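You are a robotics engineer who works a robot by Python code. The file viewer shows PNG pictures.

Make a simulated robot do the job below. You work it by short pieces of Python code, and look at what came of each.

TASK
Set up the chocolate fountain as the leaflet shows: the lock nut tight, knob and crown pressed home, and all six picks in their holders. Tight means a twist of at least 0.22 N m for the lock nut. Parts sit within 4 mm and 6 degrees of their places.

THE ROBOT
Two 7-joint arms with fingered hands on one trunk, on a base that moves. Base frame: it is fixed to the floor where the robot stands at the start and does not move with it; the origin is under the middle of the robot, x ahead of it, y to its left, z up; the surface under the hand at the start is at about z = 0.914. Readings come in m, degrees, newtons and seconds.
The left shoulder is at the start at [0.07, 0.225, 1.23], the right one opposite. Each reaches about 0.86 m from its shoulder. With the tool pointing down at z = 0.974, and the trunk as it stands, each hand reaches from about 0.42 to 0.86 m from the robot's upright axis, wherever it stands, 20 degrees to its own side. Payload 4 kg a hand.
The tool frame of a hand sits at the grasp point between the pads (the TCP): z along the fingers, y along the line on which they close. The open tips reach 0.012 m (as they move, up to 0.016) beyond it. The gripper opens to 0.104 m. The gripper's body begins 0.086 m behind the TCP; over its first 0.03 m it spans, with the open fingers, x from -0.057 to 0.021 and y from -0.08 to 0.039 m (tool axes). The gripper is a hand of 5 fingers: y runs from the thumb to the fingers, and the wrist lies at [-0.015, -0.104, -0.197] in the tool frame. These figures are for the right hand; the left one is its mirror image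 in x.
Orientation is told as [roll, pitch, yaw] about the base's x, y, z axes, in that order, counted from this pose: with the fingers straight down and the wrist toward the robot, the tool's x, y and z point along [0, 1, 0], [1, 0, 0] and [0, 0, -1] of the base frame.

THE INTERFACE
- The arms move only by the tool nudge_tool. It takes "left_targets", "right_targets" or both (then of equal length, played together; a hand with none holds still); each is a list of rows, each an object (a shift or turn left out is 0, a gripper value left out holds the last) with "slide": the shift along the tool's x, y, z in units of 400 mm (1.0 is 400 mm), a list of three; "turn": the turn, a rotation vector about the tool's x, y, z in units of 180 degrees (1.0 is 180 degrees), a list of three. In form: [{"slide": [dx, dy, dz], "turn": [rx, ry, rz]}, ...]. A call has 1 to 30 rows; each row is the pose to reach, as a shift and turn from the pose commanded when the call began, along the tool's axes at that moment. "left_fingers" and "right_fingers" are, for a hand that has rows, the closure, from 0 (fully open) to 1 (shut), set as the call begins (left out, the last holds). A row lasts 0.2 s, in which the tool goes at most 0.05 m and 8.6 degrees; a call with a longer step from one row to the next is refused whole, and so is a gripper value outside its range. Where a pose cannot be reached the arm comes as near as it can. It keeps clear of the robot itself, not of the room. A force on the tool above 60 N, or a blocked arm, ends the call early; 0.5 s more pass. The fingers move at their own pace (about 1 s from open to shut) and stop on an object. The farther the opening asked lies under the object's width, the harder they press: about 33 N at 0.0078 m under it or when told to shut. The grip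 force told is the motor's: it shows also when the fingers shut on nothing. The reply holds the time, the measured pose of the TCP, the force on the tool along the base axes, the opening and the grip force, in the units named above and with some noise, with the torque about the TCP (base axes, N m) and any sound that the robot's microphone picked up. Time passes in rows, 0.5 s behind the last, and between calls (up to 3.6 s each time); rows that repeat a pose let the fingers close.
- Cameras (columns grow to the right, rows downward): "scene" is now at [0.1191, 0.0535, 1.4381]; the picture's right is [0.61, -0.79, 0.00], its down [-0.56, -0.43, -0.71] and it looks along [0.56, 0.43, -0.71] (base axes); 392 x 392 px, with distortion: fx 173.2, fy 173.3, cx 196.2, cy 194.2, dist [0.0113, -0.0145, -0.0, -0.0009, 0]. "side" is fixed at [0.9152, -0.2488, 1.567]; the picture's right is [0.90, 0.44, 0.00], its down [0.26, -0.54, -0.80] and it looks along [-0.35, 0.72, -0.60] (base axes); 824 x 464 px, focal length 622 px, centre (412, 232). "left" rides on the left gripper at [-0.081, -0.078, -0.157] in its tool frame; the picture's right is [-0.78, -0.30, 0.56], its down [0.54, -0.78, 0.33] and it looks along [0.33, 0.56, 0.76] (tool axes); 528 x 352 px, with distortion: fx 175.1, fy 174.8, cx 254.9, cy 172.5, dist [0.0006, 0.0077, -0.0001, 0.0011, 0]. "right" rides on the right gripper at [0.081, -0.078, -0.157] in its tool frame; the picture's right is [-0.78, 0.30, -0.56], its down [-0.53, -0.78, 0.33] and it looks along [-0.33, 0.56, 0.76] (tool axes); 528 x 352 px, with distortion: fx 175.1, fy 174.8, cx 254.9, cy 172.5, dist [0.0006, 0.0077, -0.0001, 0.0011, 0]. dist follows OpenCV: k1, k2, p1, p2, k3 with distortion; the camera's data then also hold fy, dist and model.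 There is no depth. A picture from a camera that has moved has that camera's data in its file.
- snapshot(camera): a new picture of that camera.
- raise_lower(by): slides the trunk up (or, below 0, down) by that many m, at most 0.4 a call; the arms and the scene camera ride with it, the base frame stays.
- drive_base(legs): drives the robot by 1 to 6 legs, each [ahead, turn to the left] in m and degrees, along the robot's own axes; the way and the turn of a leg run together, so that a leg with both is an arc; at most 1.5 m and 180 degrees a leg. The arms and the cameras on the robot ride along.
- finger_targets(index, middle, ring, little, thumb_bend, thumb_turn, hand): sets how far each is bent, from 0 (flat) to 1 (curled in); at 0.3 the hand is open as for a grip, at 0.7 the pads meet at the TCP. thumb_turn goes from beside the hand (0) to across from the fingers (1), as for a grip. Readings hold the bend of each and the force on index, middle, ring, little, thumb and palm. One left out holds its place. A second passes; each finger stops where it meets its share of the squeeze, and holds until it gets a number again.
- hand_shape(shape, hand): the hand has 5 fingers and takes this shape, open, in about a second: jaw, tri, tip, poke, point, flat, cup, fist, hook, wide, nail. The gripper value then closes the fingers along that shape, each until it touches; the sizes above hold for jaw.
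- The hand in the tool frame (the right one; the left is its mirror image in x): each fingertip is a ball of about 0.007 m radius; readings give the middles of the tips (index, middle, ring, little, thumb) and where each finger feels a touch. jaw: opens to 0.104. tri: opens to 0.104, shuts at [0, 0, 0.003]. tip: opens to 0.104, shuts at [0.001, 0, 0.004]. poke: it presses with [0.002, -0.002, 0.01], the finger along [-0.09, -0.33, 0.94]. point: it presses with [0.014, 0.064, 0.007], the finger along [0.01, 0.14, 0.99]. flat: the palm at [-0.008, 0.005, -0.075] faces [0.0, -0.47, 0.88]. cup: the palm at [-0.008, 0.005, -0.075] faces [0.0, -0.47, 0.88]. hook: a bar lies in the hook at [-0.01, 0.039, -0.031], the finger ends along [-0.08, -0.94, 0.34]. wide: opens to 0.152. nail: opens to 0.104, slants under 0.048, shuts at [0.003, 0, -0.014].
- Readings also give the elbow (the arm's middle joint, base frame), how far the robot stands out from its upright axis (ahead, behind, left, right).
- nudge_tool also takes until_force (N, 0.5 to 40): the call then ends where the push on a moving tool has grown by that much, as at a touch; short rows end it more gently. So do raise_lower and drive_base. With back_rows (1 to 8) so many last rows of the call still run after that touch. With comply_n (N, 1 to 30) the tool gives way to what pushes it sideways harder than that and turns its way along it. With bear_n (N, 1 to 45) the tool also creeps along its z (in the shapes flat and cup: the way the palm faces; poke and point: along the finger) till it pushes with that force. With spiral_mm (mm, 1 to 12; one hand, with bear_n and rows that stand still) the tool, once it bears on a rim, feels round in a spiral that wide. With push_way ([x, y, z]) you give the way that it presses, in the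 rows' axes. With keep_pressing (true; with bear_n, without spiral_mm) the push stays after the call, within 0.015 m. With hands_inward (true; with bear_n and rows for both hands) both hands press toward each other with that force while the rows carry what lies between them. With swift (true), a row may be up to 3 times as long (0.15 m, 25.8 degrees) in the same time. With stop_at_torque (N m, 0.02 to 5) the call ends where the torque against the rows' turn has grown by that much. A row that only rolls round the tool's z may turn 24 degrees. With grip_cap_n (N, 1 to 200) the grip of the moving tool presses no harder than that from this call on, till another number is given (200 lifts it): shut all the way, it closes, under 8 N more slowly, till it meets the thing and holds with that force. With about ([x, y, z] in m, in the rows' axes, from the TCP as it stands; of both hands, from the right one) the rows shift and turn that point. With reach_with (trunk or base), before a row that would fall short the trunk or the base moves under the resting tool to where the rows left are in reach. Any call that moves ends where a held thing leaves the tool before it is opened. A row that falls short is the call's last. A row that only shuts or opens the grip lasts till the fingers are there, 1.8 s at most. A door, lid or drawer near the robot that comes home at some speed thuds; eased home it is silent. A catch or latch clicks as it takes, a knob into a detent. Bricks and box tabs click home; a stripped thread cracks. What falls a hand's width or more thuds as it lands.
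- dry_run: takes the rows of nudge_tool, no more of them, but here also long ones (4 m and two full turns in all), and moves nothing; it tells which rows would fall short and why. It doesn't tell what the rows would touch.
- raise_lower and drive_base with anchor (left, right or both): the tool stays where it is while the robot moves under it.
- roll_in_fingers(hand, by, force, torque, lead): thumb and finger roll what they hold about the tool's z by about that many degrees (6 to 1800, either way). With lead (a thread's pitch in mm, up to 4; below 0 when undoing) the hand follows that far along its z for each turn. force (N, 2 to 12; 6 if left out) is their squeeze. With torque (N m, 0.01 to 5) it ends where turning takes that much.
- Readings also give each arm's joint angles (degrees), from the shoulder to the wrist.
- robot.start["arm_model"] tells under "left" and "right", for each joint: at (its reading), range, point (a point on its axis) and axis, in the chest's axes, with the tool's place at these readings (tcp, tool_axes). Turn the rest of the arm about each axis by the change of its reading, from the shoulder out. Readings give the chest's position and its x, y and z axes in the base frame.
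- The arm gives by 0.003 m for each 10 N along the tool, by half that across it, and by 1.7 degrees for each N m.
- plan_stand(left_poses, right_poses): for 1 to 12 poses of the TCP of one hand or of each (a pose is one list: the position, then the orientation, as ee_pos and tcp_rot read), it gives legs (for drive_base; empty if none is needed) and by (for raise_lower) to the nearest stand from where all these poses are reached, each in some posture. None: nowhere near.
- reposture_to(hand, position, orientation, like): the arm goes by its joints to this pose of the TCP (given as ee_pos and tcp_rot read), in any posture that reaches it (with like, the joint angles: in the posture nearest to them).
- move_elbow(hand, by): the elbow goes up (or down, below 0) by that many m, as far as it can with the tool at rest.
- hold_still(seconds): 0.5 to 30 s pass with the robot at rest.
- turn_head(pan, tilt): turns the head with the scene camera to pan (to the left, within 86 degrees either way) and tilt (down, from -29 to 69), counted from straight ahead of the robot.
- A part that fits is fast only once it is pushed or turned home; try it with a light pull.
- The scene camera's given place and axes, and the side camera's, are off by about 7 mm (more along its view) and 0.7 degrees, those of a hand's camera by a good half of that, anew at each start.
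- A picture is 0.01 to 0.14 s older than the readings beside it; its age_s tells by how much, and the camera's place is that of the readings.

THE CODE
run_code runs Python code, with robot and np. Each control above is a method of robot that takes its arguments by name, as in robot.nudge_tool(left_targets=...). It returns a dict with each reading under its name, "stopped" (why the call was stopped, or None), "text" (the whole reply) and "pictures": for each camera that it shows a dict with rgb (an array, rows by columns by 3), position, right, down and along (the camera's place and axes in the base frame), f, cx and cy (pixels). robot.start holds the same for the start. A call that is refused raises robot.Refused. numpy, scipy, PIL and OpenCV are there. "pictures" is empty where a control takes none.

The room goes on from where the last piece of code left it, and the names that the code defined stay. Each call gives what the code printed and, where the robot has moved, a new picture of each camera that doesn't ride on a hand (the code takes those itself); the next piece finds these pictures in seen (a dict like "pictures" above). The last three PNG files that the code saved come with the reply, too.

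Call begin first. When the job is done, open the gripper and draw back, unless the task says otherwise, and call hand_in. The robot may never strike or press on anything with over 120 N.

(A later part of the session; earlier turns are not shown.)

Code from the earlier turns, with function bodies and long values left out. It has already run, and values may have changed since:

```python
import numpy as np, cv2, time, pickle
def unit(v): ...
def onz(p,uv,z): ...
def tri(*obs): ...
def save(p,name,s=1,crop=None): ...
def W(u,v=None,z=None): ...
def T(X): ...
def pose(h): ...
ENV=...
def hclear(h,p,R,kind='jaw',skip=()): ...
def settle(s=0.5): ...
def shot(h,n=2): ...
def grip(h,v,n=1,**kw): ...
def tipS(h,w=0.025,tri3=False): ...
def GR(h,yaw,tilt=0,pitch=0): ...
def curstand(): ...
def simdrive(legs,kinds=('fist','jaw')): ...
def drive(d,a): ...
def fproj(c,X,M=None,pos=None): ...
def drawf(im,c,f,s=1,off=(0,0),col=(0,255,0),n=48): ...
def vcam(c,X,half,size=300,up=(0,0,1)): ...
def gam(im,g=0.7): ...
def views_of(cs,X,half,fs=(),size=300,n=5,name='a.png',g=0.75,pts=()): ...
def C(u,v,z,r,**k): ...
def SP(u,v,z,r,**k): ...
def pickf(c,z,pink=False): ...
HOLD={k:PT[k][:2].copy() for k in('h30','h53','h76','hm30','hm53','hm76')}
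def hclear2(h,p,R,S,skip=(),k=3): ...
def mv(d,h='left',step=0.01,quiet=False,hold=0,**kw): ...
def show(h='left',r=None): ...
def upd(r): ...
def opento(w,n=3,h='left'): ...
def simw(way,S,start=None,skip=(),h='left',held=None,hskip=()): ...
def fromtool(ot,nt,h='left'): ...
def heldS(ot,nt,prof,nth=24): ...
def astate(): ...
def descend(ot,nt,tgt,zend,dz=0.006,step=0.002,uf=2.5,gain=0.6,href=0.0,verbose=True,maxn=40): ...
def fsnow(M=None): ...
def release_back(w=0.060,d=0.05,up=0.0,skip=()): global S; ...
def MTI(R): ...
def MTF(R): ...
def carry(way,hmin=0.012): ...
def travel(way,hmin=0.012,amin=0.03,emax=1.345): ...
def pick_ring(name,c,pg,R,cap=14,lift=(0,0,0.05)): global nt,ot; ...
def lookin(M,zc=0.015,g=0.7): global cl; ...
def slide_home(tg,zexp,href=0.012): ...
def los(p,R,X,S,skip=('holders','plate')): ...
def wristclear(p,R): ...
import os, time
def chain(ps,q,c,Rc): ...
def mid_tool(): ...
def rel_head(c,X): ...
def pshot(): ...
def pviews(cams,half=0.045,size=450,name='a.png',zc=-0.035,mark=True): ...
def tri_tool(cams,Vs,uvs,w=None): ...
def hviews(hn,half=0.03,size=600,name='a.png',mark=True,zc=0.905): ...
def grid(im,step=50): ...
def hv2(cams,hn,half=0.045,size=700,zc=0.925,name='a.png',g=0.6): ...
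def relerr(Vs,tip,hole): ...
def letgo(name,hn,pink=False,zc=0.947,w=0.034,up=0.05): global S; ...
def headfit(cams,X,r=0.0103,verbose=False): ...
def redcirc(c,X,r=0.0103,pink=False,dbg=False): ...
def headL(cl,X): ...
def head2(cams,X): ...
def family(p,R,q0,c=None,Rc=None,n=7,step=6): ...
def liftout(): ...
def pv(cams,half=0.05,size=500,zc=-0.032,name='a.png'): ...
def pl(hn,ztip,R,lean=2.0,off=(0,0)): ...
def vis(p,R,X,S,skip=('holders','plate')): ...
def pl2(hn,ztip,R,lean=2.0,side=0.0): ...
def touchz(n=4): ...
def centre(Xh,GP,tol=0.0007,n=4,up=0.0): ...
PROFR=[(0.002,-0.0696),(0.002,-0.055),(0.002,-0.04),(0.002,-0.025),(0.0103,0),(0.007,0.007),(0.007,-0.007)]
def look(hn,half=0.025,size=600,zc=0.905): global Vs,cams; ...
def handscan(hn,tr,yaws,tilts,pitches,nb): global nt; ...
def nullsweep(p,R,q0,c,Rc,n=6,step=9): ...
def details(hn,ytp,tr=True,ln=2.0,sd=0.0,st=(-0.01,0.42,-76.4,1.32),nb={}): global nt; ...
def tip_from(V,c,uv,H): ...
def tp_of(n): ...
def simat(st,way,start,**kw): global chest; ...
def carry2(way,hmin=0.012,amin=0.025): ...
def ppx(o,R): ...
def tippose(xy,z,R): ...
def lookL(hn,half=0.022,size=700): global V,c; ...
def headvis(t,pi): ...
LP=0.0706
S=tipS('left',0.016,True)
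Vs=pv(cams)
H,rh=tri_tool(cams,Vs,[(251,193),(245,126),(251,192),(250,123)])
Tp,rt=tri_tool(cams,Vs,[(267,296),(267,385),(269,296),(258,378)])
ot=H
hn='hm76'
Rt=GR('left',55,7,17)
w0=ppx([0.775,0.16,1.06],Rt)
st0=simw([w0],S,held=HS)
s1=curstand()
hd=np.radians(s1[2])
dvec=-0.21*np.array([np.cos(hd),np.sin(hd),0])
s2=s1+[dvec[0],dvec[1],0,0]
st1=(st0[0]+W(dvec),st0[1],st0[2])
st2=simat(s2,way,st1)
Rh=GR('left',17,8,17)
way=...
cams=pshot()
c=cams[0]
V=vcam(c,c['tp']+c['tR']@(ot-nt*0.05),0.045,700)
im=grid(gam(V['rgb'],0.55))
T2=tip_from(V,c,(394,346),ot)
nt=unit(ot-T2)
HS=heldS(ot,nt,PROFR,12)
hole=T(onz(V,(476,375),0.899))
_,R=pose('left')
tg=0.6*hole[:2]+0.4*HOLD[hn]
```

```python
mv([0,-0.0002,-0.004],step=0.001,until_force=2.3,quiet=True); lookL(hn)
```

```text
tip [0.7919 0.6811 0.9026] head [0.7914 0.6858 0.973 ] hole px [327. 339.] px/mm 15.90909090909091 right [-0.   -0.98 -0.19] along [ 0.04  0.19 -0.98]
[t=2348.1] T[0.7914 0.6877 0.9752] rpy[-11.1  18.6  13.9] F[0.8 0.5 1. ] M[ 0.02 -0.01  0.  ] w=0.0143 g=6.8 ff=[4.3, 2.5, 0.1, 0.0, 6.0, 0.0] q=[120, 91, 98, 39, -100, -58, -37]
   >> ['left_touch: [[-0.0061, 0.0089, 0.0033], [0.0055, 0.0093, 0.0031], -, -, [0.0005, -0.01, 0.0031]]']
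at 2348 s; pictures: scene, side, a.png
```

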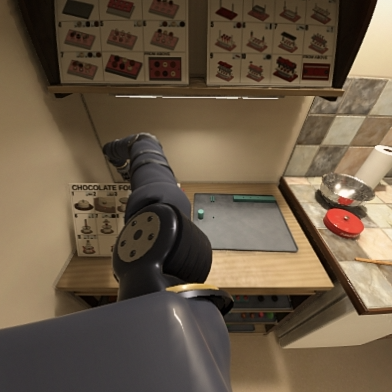

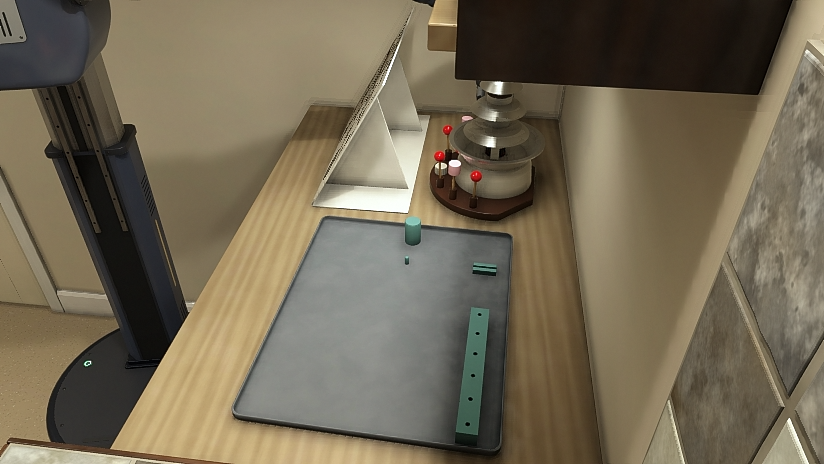

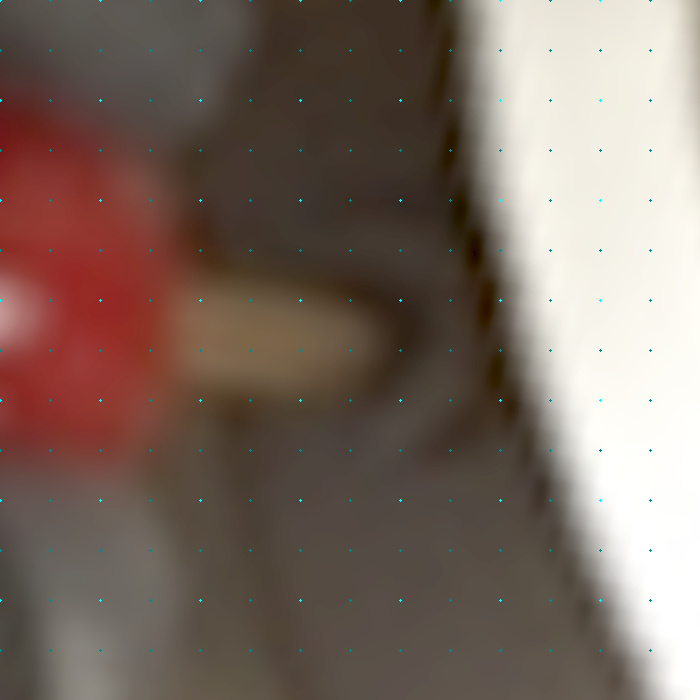

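```python
rows=[np.array([0.0003,-0.0006,0])]*2+[np.array([0.0003,-0.0006,-0.0006*i]) for i in range(1,18)]
_,Ra=pose('left'); r=upd(robot.nudge_tool(left_targets=[{'slide':(Ra.T@W(d)/0.4).tolist()} for d in rows],until_force=2.2)); print(r['stopped']); lookL(hn,0.035)
```

```text
None
tip [0.7913 0.6797 0.8924] head [0.7908 0.6844 0.9628] hole px [301. 333.] px/mm 9.999999999999998 right [-0.   -0.98 -0.19] along [ 0.04  0.19 -0.98]
[t=2352.7] T[0.7908 0.6863 0.965 ] rpy[-11.1  18.6  13.9] F[1.  0.2 0. ] M[ 0.03  0.04 -0.01] w=0.0143 g=7.2 ff=[4.2, 2.4, 0.0, 0.0, 5.9, 0.0] q=[122, 92, 99, 38, -103, -56, -37]
   >> ['left_touch: [[-0.006, 0.0086, 0.0035], [0.0054, 0.0088, 0.0031], -, -, [0.0002, -0.0102, 0.0025]]']
at 2353 s; pictures: scene, side, a.png
```

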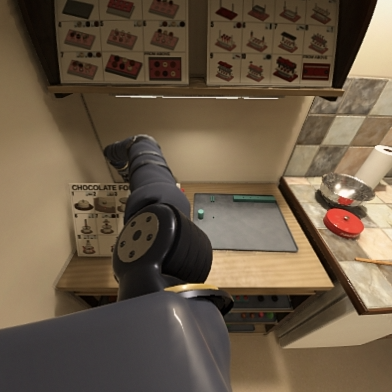

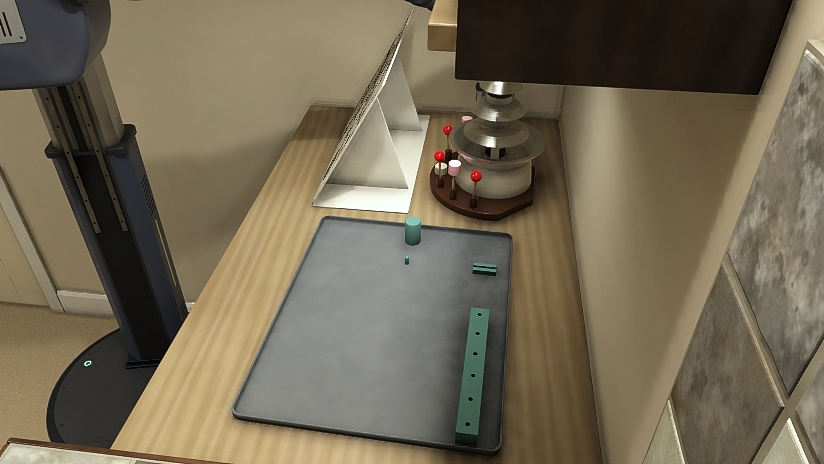

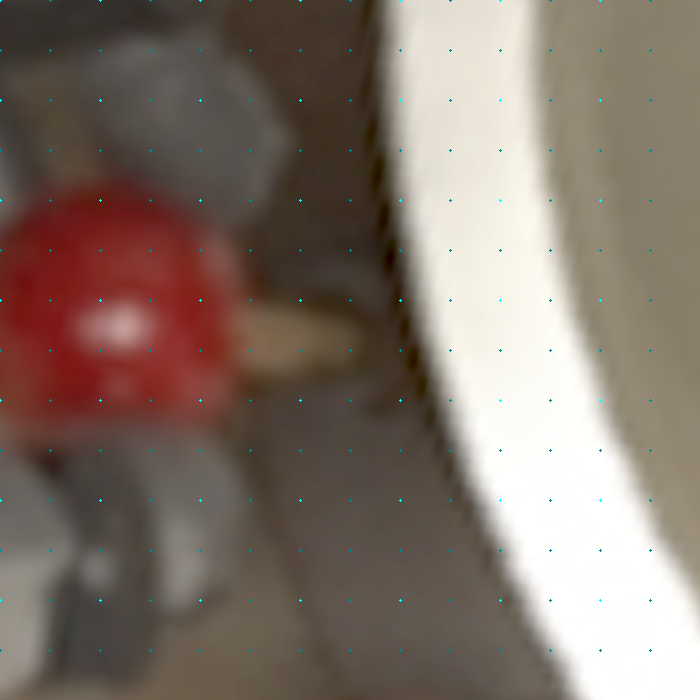

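```python
r=descend(ot,nt,np.array([0.7922,0.6828]),0.9478,dz=0.006,step=0.001,uf=2.2,href=0); print(r); astate()
settle(); o,n=fromtool(ot,nt); print(o,o-n*LP, hclear2('left',*pose('left'),tipS('left',0.03,True),(),3))
assert o[2]<0.953
for w in (0.018,0.030): opento(w,3)
settle(1); S=tipS('left',0.030,True); lookL(hn,0.055); print(headL(c,np.r_[HOLD[hn],0.947]))
```

```text
o [0.7908 0.6845 0.9628] e [ 1.4 -1.7] F [-0.7 -0.1  0.1] M [-0.02 -0.    0.05] 0.0143
  o [0.7927 0.6854 0.9581] e [-0.5 -2.6] F [ 0.2 -0.2  0.3] M [-0.   -0.01  0.05] 0.0143
  o [0.7936 0.6844 0.9516] e [-1.4 -1.6] F [ 0.5  0.6 -0.4] M [-0.02 -0.02  0.01] 0.0139
[t=2359.1] T[0.7909 0.6853 0.9523] rpy[-11.1  18.6  13.9] F[0.4 0.3 0.7] M[-0.01 -0.02  0.  ] w=0.0143 g=6.5 ff=[4.2, 2.3, 0.0, 0.1, 5.7, 0.0] q=[124, 93, 100, 36, -106, -54, -36]
   >> ['left_touch: [[-0.0059, 0.0081, 0.0026], [0.0057, 0.0086, 0.0026], -, -, [0.0003, -0.011, 0.0026]]', "stopped in row 5 (left hand): the force on the tool changed by as much as was asked; the commanded pose now lies on the row's line, as far along as the tool got"]
True
   stand [ -0.023   0.451 -76.1     1.315] elb [0.526 0.542 1.29 ] (0.0618, 'leaflet', 12) [124, 93, 100, 36, -106, -54, -36]
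[0.7909 0.6834 0.9501] [0.7914 0.6787 0.8797] [(4.4, 'qm53', 58), (14.6, 'bowl', 26), (21.0, 'crown', 13)]
tip [0.7915 0.6788 0.8793] head [0.7911 0.6835 0.9497] hole px [293. 337.] px/mm 6.363636363636364 right [-0.   -0.98 -0.19] along [ 0.04  0.19 -0.98]
[t=2363.2] T[0.791  0.6854 0.9519] rpy[-11.1  18.6  13.9] F[ 0.  -0.2  0.1] M[ 0.04 -0.    0.  ] w=0.0286 g=0.0 ff=[0.0, 0.0, 0.1, 0.0, 0.0, 0.1] q=[124, 93, 100, 36, -107, -54, -36]
(array([0.791 , 0.6854, 0.947 ]), array([0.0009, 0.0015, 0.0046]), np.float64(0.23033420821771658))
at 2363 s; pictures: scene, side, a.png
```

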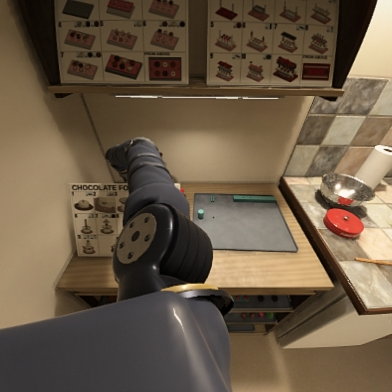

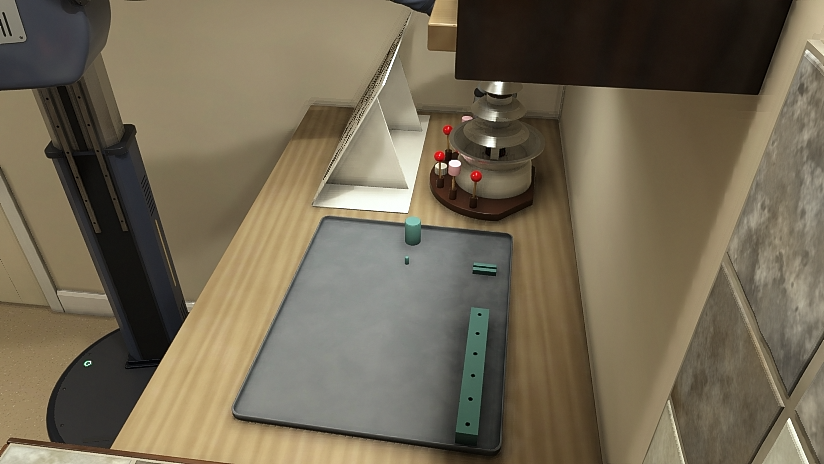

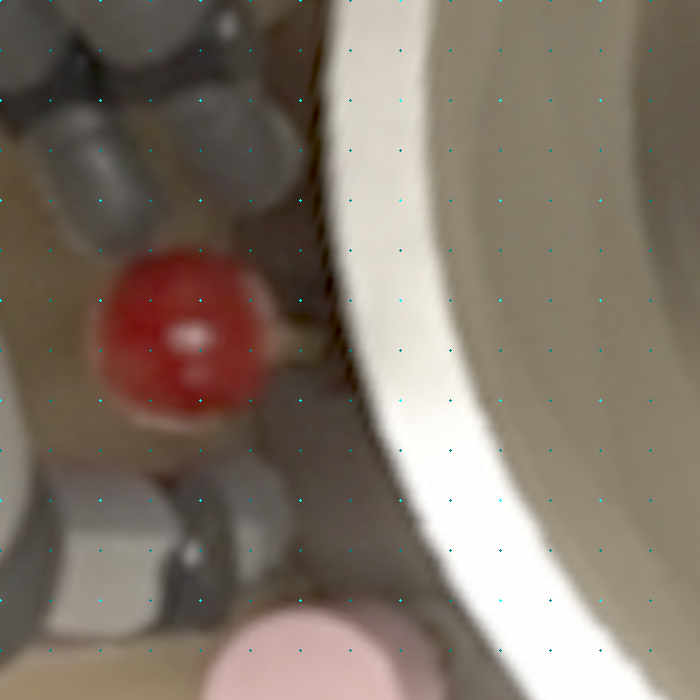

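```python
ENV['qm76']=pickf([0.791,0.6854],0.947)
mv([0.0025,0.002,0.004],step=0.002,until_force=2.5,quiet=True); mv([0.001,0,0.022],step=0.004,until_force=2.5,quiet=True); mv([0,0.004,0.03],step=0.008,until_force=3,quiet=True)
c1,_=pshot(); _,R=pose('left')
travel([(W(0.785,0.72,1.06),GR('left',20,12,17))],emax=1.42); c2,_=pshot()
travel([(W(0.728,0.69,1.08),GR('left',40,7,17))],emax=1.42); c3,_=pshot()
fs=[C(*HOLD[k],0.898,0.0075) for k in ('hm30','hm53','hm76')]
views_of([c1,c2,c3],np.r_[0.755,0.66,0.93],0.075,[],450,3,'a.png',g=0.6)
for cc in (c1,c2,c3): print(headL(cc,np.array([0.791,0.6854,0.947]))[0],headL(cc,np.array([0.7114,0.6313,0.947]))[0])
print(head2([c1,c2,c3],np.array([0.791,0.6854,0.947])))
save(gam(c3['rgb'],0.7),'b.png',2.4)
```

```text
[0.785 0.72  1.06 ] hand (0.0418, 'bowl', 28) arm (0.0759, 'shelf') obj (9,) err 0.0 [109, 88, 84, 45, -78, -72, -39] min|q6| 65
   stand [ -0.023   0.451 -76.1     1.315] elb [0.535 0.521 1.315] (0.0758, 'shelf', 15) [110, 88, 84, 45, -78, -72, -38]
[t=2371.8] T[0.7842 0.7193 1.0596] rpy[-12.4  17.   16.3] F[-0.3  0.6 -0.8] M[ 0.03 -0.    0.02] w=0.0286 g=0.1 ff=[0.0, 0.0, 0.0, 0.0, 0.0, 0.0] q=[110, 88, 84, 45, -78, -72, -38]
[0.728 0.69  1.08 ] hand (0.0752, 'shelf', 0) arm (0.0738, 'shelf') obj (9,) err 0.0 [108, 69, 85, 78, -82, -66, -34] min|q6| 66
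   stand [ -0.023   0.451 -76.1     1.315] elb [0.542 0.413 1.346] (0.078, 'shelf', 17) [108, 68, 85, 78, -82, -66, -33]
[t=2376.5] T[0.7283 0.6903 1.0793] rpy[-7.4 16.6 38.1] F[-0.4 -0.8  0.5] M[-0.03  0.01  0.05] w=0.0286 g=0.0 ff=[0.0, 0.0, 0.1, 0.0, 0.0, 0.0] q=[108, 68, 85, 78, -82, -66, -33]
[0.7926 0.6851 0.947 ] [0.7124 0.6309 0.947 ]
[0.7924 0.6846 0.947 ] [0.7131 0.6298 0.947 ]
[0.7931 0.6847 0.947 ] [0.7137 0.6311 0.947 ]
(array([0.7925, 0.6843, 0.9501]), array([0.0002, 0.0002, 0.0003]))
at 2378 s; pictures: scene, side, a.png, b.png
```

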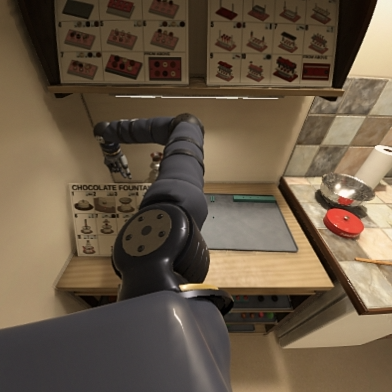

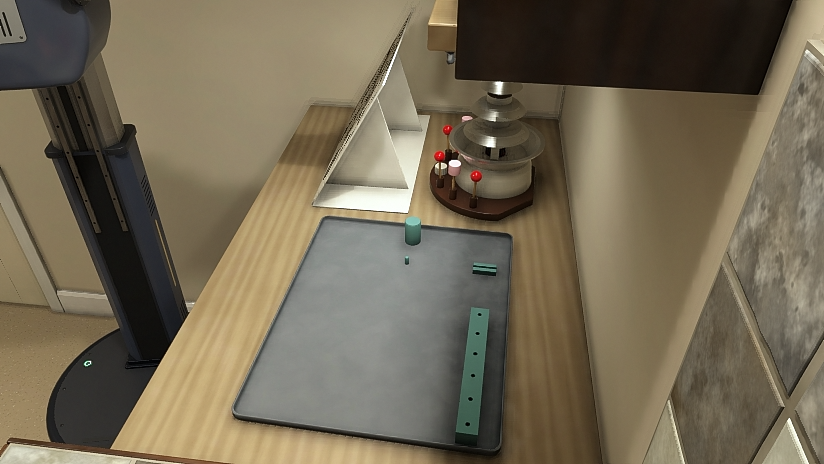

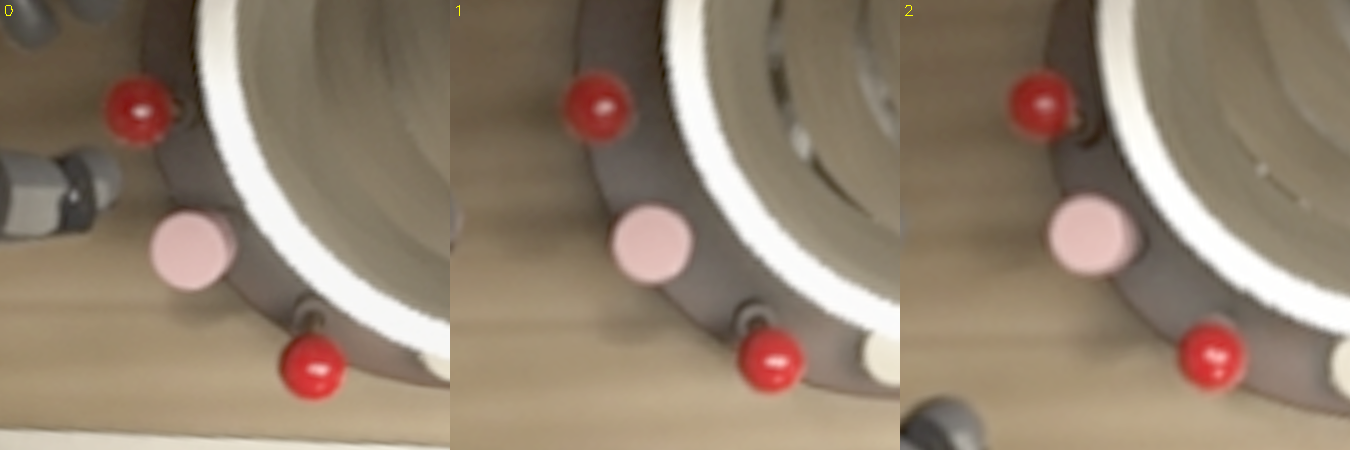

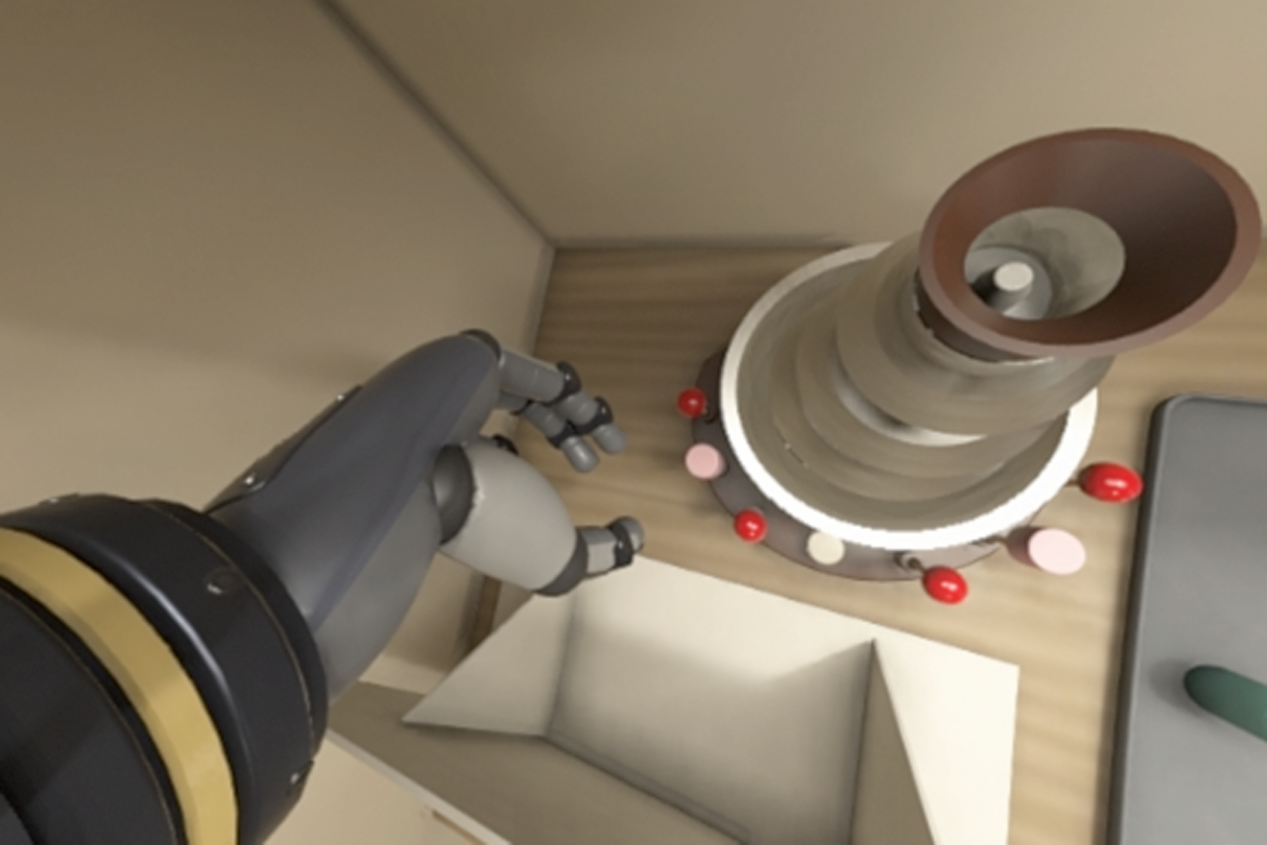

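```python
fin=[c1,c2,c3]
travel([(W(0.701,0.58,1.09),Rt)],emax=1.42); fin.append(pshot()[0])
travel([(W(0.712,0.47,1.08),GR('left',70,12,12))],emax=1.42); fin.append(pshot()[0])
travel([(W(0.72,0.37,1.06),GR('left',90,25,0))],emax=1.42); cl,cs_=pshot(); fin.append(cl)
save(gam(cl['rgb'],0.7),'a.png',2.4)
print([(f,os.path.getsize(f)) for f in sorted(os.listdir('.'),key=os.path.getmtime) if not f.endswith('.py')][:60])
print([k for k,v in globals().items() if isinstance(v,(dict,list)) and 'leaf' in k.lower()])
```

```text
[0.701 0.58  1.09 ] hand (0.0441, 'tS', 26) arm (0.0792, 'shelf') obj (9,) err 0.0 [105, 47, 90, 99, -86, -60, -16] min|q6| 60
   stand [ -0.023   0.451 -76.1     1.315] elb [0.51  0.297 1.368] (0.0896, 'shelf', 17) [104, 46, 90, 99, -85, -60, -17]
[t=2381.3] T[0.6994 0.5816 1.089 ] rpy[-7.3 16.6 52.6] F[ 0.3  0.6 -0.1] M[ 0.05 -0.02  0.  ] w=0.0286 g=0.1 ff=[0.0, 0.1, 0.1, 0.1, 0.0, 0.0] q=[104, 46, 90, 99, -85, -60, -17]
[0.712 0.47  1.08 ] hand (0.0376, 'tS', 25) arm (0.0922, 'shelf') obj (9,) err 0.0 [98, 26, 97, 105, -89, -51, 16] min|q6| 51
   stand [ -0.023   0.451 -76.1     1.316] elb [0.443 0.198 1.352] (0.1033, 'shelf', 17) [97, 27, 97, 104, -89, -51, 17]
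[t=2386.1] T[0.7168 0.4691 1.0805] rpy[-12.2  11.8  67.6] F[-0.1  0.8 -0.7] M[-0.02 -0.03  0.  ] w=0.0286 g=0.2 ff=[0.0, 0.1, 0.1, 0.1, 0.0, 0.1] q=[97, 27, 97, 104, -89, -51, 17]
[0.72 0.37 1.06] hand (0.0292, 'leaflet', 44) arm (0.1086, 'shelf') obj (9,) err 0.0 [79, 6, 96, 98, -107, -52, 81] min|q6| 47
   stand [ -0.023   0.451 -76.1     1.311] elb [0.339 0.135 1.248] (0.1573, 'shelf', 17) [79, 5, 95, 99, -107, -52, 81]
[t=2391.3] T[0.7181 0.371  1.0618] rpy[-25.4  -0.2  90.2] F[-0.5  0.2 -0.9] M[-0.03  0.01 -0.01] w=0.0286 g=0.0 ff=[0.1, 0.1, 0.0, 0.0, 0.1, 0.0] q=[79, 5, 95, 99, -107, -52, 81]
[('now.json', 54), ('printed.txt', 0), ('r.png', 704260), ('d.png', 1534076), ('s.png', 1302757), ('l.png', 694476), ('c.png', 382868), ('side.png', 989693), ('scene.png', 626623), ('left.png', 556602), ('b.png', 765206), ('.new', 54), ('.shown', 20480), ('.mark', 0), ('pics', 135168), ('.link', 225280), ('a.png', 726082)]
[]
at 2393 s; pictures: scene, side, a.png
```

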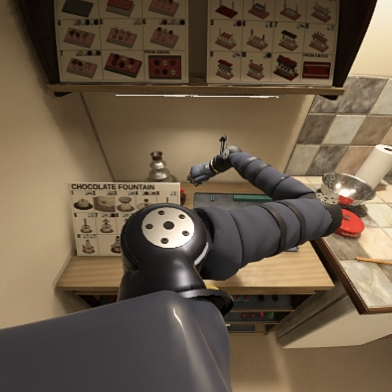

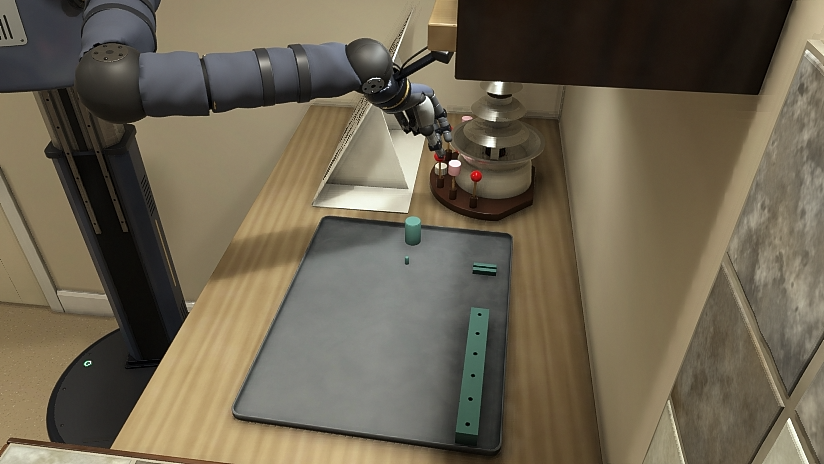

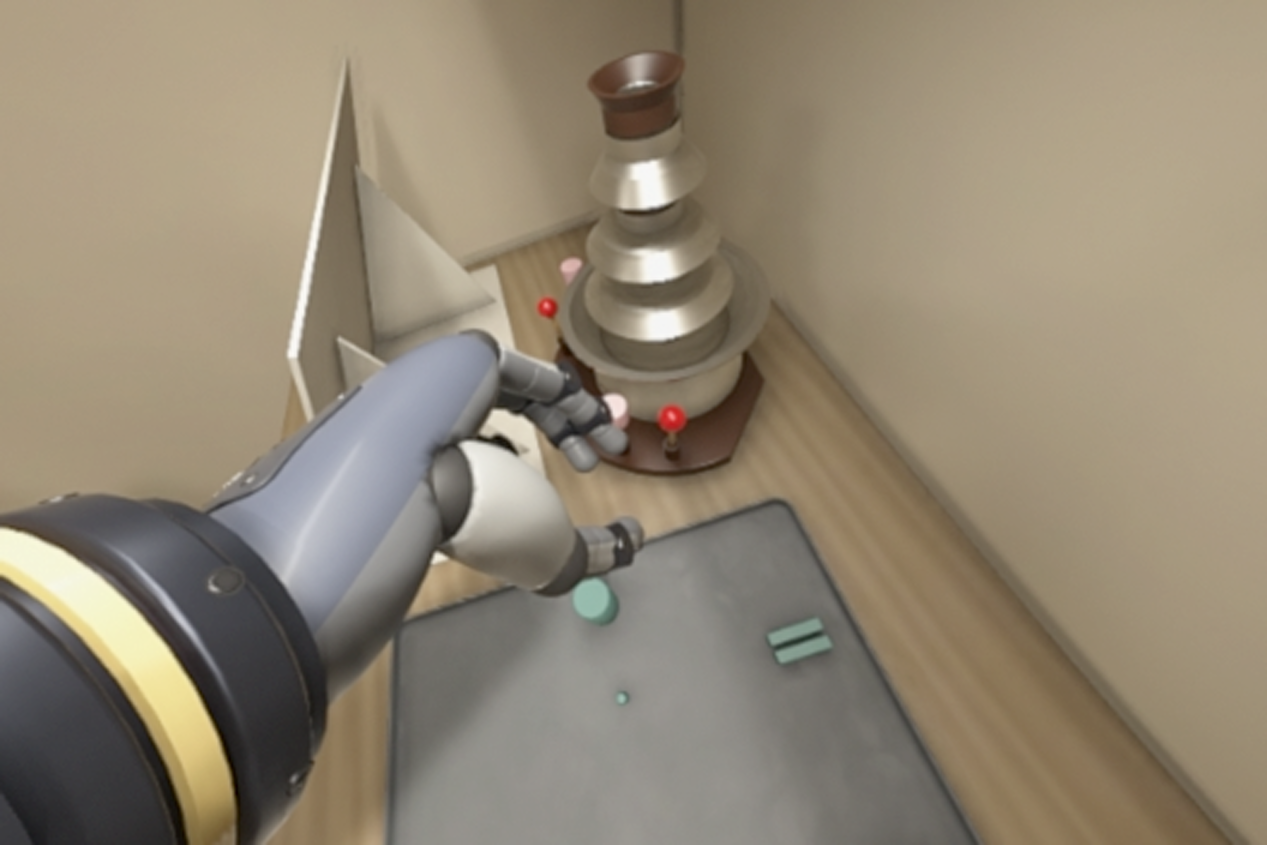

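```python
def camsin(v,name,d=0):
    if isinstance(v,dict) and 'rgb' in v and 'position' in v and getattr(v['rgb'],'shape',(0,))[:2]==(352,528): yield name,v
    elif d<2 and isinstance(v,(list,tuple)) and len(v)<60:
        for i,x in enumerate(v): yield from camsin(x,f'{name}[{i}]',d+1)
    elif d<2 and isinstance(v,dict) and len(v)<60:
        for k,x in v.items(): yield from camsin(x,f'{name}[{k!r}]',d+1)
Xl=W(0.49,0.52,0.91); found=[]
for k,v in list(globals().items()):
    if k.startswith('_'): continue
    for nme,cc in camsin(v,k):
        p=np.array(cc['position']); pt=T(p); d=Xl-p
        if pt[0]<0.46 and unit(d)@np.array(cc['along'])>0.6: found.append((round(float(np.linalg.norm(d)),3),nme,cc))
found.sort(key=lambda t:t[0]); print([(f[0],f[1]) for f in found[:12]])
def leafview(cc,v0,v1,s0,s1,ppm=5000):
    a=np.array([0.46,0,0.86]); up=unit([0.152,0,0.262]); vs=np.arange(v0,v1,-1/ppm); ss=np.arange(s1,s0,-1/ppm)
    P=a+ss[:,None,None]*up+vs[None,:,None]*np.array([0,1,0.]); B=(W(P.reshape(-1,3).T.copy().T[0])*0+np.array([W(x) for x in np.eye(3)]).T@P.reshape(-1,3).T.astype(float)).T if False else P.reshape(-1,3)@np.array([W(x) for x in np.eye(3)])
    uv=fproj(cc,B.reshape(P.shape)).astype(np.float32); return cv2.remap(cc['rgb'],uv[...,0],uv[...,1],cv2.INTER_CUBIC)
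if found: save(np.vstack([gam(leafview(f[2],0.88,0.44,-0.01,0.13,3000),0.8) for f in found[:2]]),'a.png')
```

```text
Python died in this piece (out of memory, or a crash in a library). The names are as they were before it; the robot is as its last call left it.
at 2393 s; pictures: none, as the robot has not moved
```

```python
def iscam(v): return type(v) is dict and 'rgb' in v and 'position' in v and getattr(v['rgb'],'shape',(0,))[:2]==(352,528)
allc=[]
for k,v in list(globals().items()):
    if k.startswith('_'): continue
    if iscam(v): allc.append((k,v))
    elif type(v) in (list,tuple) and len(v)<60: allc+=[(f'{k}[{i}]',x) for i,x in enumerate(v) if iscam(x)]
    elif type(v) is dict and len(v)<60: allc+=[(f'{k}[{i}]',x) for i,x in v.items() if iscam(x)]
Xl=W(0.49,0.52,0.91); found=[]
for nme,cc in allc:
    p=np.array(cc['position']); d=Xl-p
    if T(p)[0]<0.5 and unit(d)@np.array(cc['along'])>0.5: found.append((round(float(np.linalg.norm(d)),3),nme,cc))
found.sort(key=lambda t:t[0]); print(len(allc),[(f[0],f[1],T(f[2]['position']).round(2).tolist()) for f in found[:12]])
```

```text
103 [(0.423, 'L1', [0.27, 0.7, 1.22]), (0.424, 'L2', [0.24, 0.53, 1.25]), (0.424, 'up[0]', [0.24, 0.53, 1.25]), (0.489, 'L0', [0.4, 0.3, 1.34]), (0.509, 'cr', [0.28, 0.52, 1.37]), (0.739, 'CR[3]', [0.37, -0.11, 1.28]), (0.739, 'IM[18]', [0.37, -0.11, 1.28]), (0.741, 'CM[18]', [0.37, -0.12, 1.27]), (0.837, 'CR[4]', [0.37, -0.21, 1.31]), (0.837, 'IM[19]', [0.37, -0.21, 1.31]), (0.84, 'CM[19]', [0.37, -0.21, 1.3])]
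at 2393 s; pictures: none, as the robot has not moved
```

```python
for f,nm in zip(found[:2],('a.png','b.png')):
    V=vcam(f[2],W(0.50,0.66,0.93),0.23,1300); save(gam(V['rgb'][350:950],0.8),nm)
```

```text
at 2393 s; pictures: a.png, b.png
```

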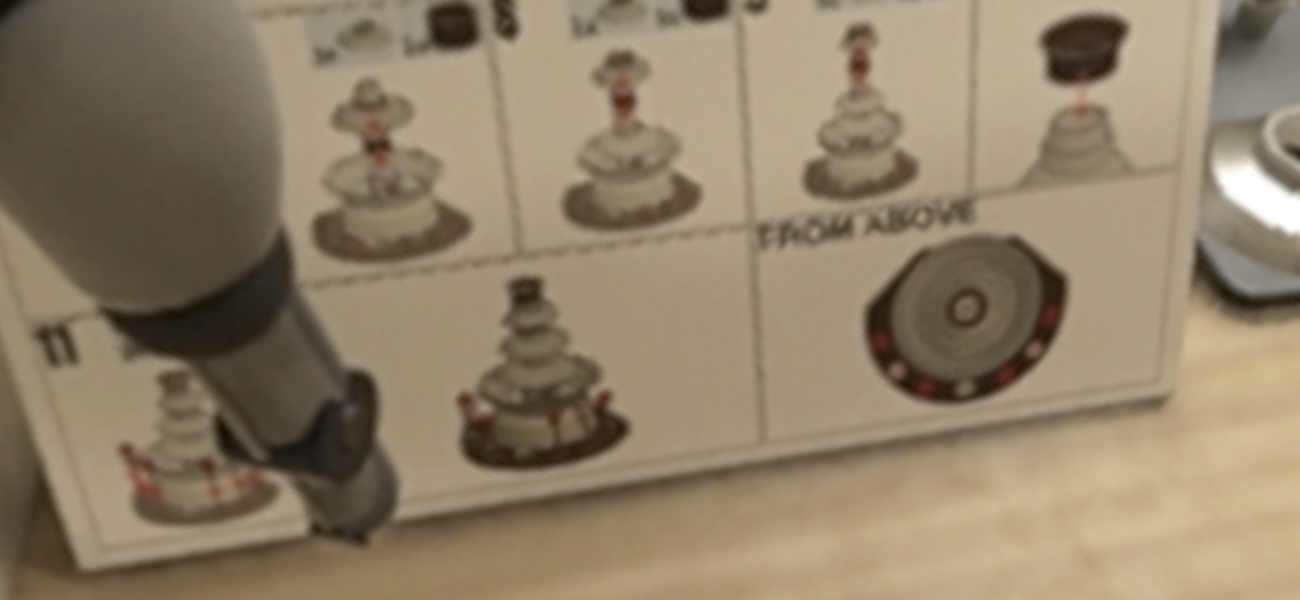

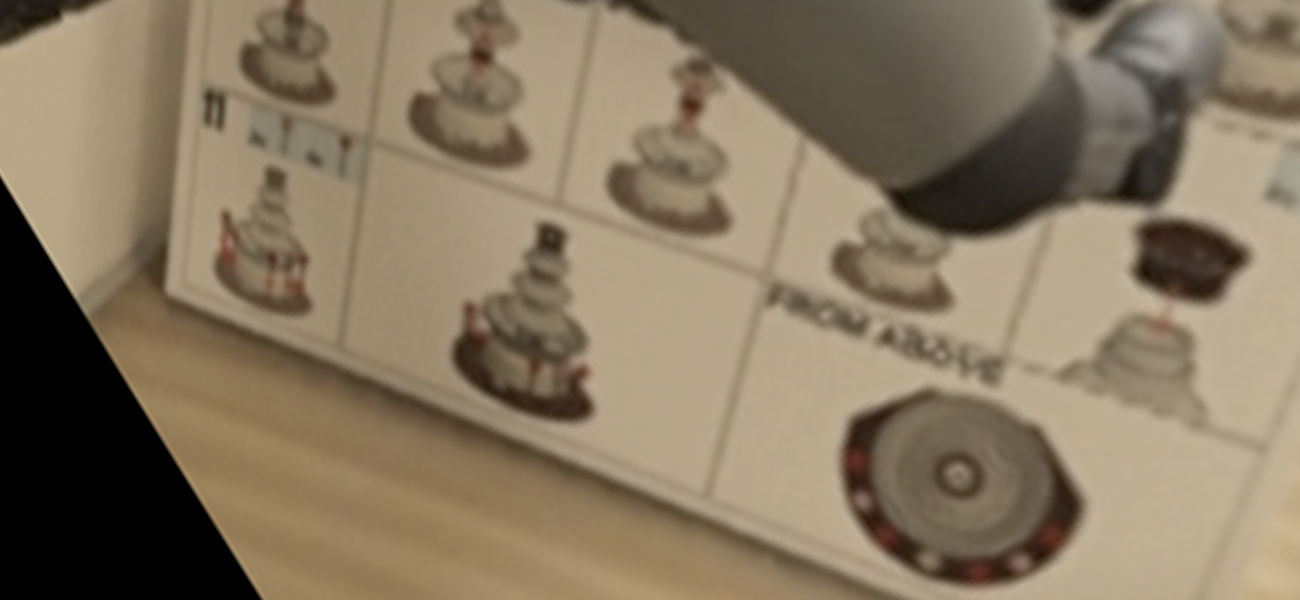

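```python
cams=fin+[cs_]
guess={'h30':(0.7038,0.523),'h76':(0.7773,0.458),'hm30':(0.712,0.631),'hm76':(0.7925,0.6845)}
for k,g in guess.items():
    ob=[]
    for cc in cams:
        X=np.r_[g,0.947]; uv=fproj(cc,W(X)); h_,w_=cc['rgb'].shape[:2]
        if not(15<uv[0]<w_-15 and 15<uv[1]<h_-15): continue
        V,uv,sc=redcirc(cc,X)
        if sc>0.2: ob.append((V,uv))
    if len(ob)>1:
        P,r=tri(*ob); P=T(P); d=np.linalg.norm(P[:2]-HOLD[k]); print(k,len(ob),P.round(4),'res',r.max().round(4),'head off axis mm',round(d*1000,1),'lean deg',round(np.degrees(d/0.0596),1))
fs=[C(0.7355,0.4825,0.957,0.011),C(0.7498,0.669,0.957,0.011),C(0.8105,0.570,1.137,0.028),C(0.8119,0.5706,0.967,0.095),C(0.8105,0.570,0.985,0.064),C(0.8105,0.570,1.0325,0.052),C(0.8105,0.570,1.08,0.04)]
zs=np.arange(0.87,0.93,0.0005); d=ENV['knob'](np.c_[np.full(len(zs),0.7035),np.full(len(zs),0.5783),zs]); ktop=zs[d<=0].max(); print('knob top in my model',ktop)
views_of([fin[-1],fin[-2]],np.array([0.80,0.56,1.02]),0.16,fs,650,2,'a.png')
```

```text
h30 4 [0.706  0.5224 0.954 ] res 0.0004 head off axis mm 2.8 lean deg 2.7
h76 4 [0.779  0.4574 0.9485] res 0.0014 head off axis mm 5.1 lean deg 4.9
hm30 3 [0.7144 0.6308 0.954 ] res 0.0002 head off axis mm 1.2 lean deg 1.1
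knob top in my model 0.8929999999999975
at 2393 s; pictures: a.png
```

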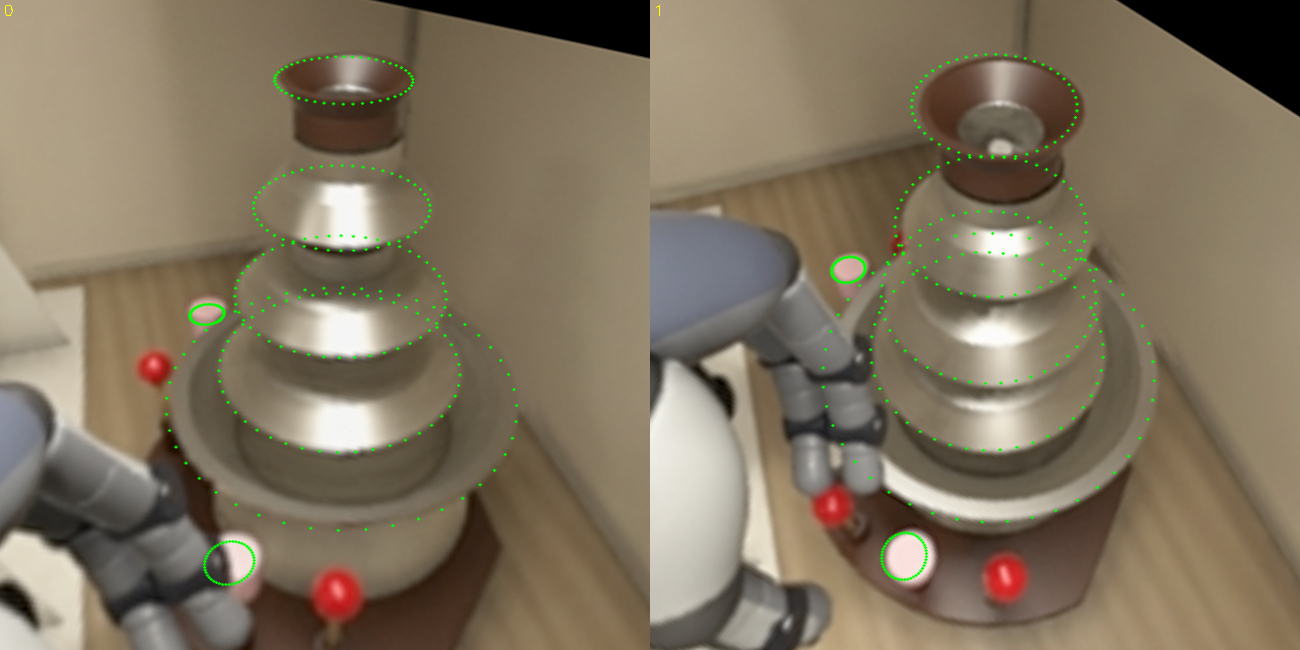

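```python
drive(0.15,0); settle()
travel([(W(0.66,0.17,1.10),GR('left',85,20,0))],emax=1.36)
print(hclear2('left',*pose('left'),tipS('left',0.104,True)))
grip('left',0.0,6,grip_cap_n=200); settle(3); show(); show('right'); astate()
cl,cs_=pshot()
fs=[SP(0.7038,0.523,0.947,0.0103),SP(0.7773,0.458,0.947,0.0103),SP(0.7114,0.6313,0.947,0.0103),C(0.7355,0.4825,0.957,0.011),C(0.7498,0.669,0.957,0.011),C(0.7035,0.5783,0.893,0.0125)]
views_of([cs_,cl],np.array([0.77,0.55,0.97]),0.15,[],650,2,'a.png')
views_of([cs_],np.array([0.735,0.53,0.925]),0.09,fs,750,1,'b.png')
```

```text
[  0.0171   0.306  -76.4      1.3119] None stops so far: 2
[0.66 0.17 1.1 ] hand (0.1012, 'shelf', 17) arm (0.1379, 'shelf') obj (9,) err 0.0002 [85, -12, 91, 113, -112, -57, 75] min|q6| 52
   stand [  0.017   0.306 -76.4     1.306] elb [ 0.287 -0.036  1.344] (0.1621, 'shelf', 17) [97, -11, 101, 113, -124, -47, 82]
[t=2398.5] T[0.6614 0.1703 1.0987] rpy[-20.2   0.2  85.2] F[ 0.3 -0.5 -0.1] M[-0.03 -0.01  0.01] w=0.0286 g=0.0 ff=[0.0, 0.0, 0.0, 0.1, 0.0, 0.0] q=[97, -11, 101, 113, -124, -47, 82]
[(104.9, 'shelf', 13), (201.6, 'rack', 36), (207.1, 'plug', 36)]
[t=2407.8] T[0.6612 0.1702 1.0991] rpy[-20.2   0.2  85.2] F[-0.4 -0.4  0.2] M[0.   0.01 0.01] w=0.0963 g=0.0 ff=[0.0, 0.0, 0.1, 0.1, 0.0, 0.1] q=[97, -11, 101, 113, -124, -47, 82]
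[t=2407.8] T[-0.1234 -0.1817  1.2175] rpy[  0.3   0.4 -96.6] F[ 0.5 -0.5 -0.3] M[-0.03 -0.01 -0.01] w=0.0264 g=0.0 ff=[0.1, 0.0, 0.1, 0.0, 0.0, 0.0] q=[121, 64, -99, 134, -105, 93, -92]
   stand [  0.017   0.306 -76.4     1.306] elb [ 0.287 -0.036  1.344] (0.1617, 'shelf', 17) [97, -11, 101, 113, -124, -47, 82]
at 2411 s; pictures: scene, side, a.png, b.png
```

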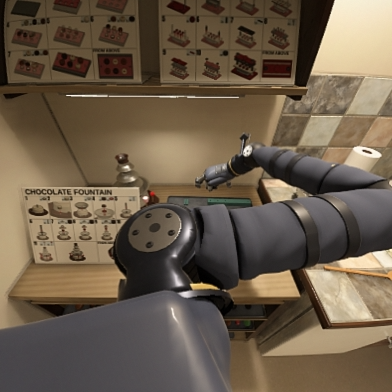

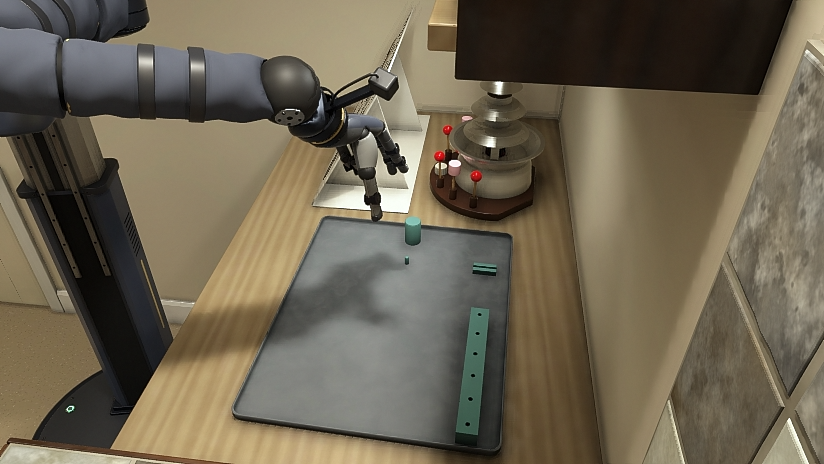

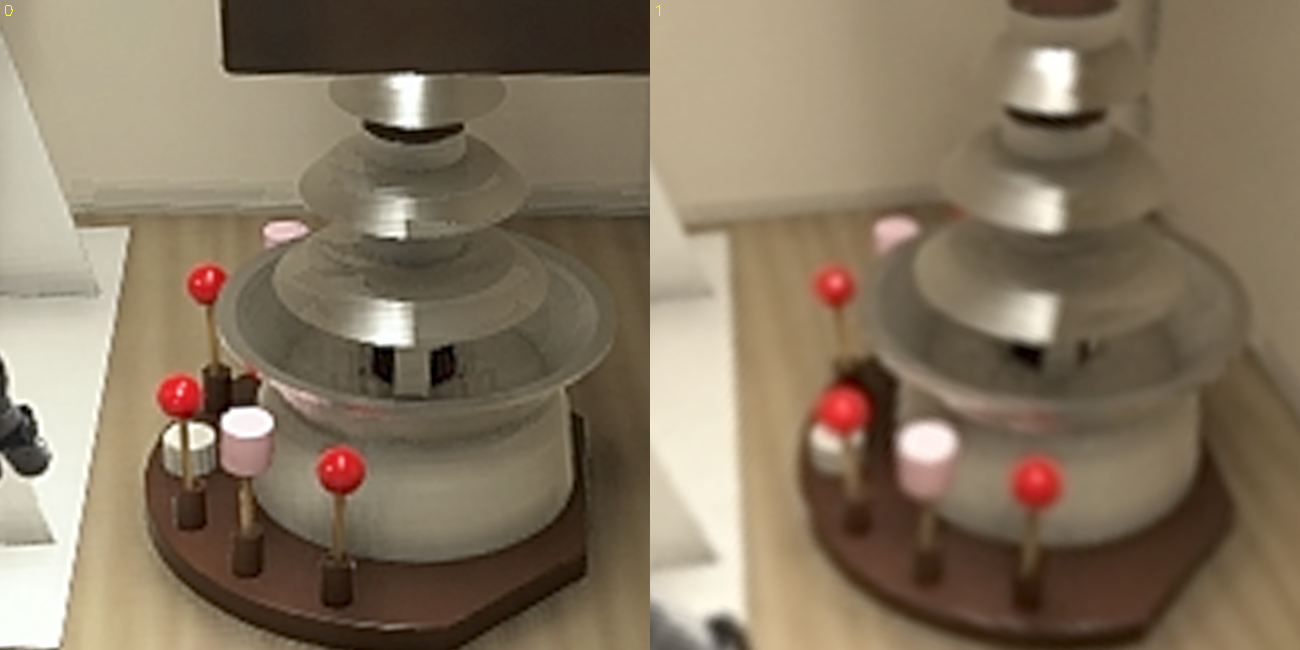

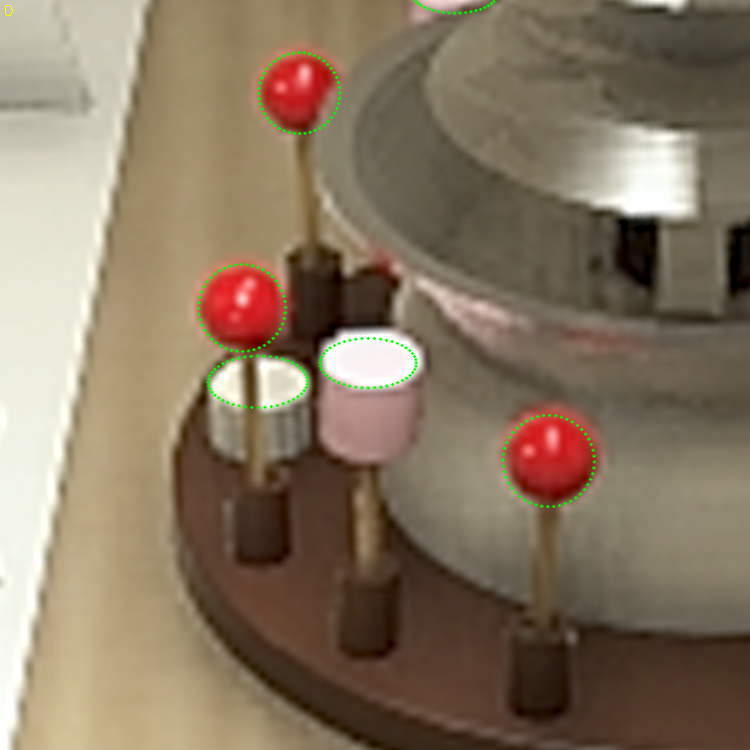

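```python
print(hclear('right',*pose('right'),'jaw'))
upd(robot.hand_shape(shape='jaw',hand='right')); settle(5); show('right'); show()
s2=shot('side'); a=cs_['rgb'][80:230,420:560].astype(float); b=s2['rgb'][80:230,420:560].astype(float); print('largest change in the fountain area',np.abs(cv2.GaussianBlur(a-b,(0,0),1)).max().round(1))
```

```text
(0.4631, 'counter', 45)
[t=2418.6] T[-0.1234 -0.1817  1.2175] rpy[  0.3   0.4 -96.6] F[-0.7 -0.4  0. ] M[-0.02  0.02  0.01] w=0.0985 g=0.1 ff=[0.0, 0.1, 0.0, 0.0, 0.1, 0.0] q=[121, 64, -99, 134, -105, 93, -92]
[t=2418.6] T[0.6612 0.1702 1.0991] rpy[-20.2   0.2  85.2] F[ 0.1 -0.1 -0.5] M[-0.01  0.    0.04] w=0.0963 g=0.0 ff=[0.1, 0.1, 0.0, 0.1, 0.1, 0.0] q=[97, -11, 101, 113, -124, -47, 82]
largest change in the fountain area 1.4
at 2419 s; pictures: scene, side
```

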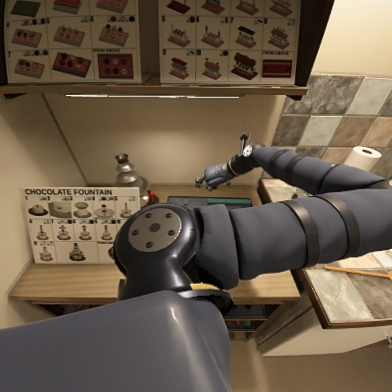

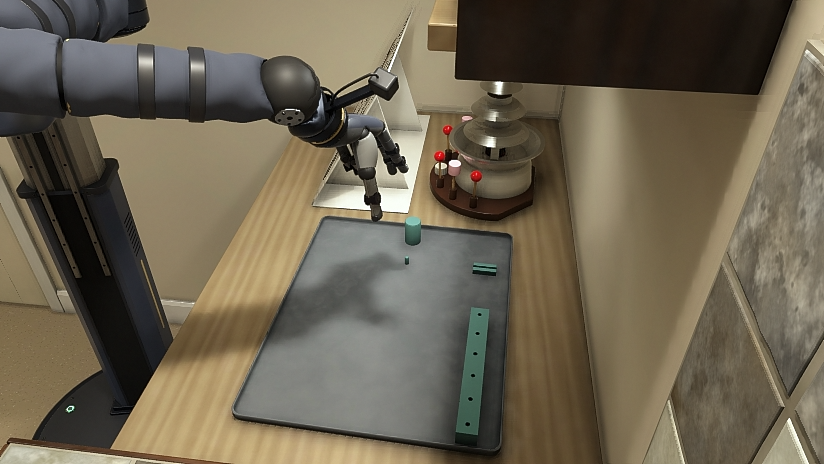

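Request:
hand_in()

```text
Handed in.
```

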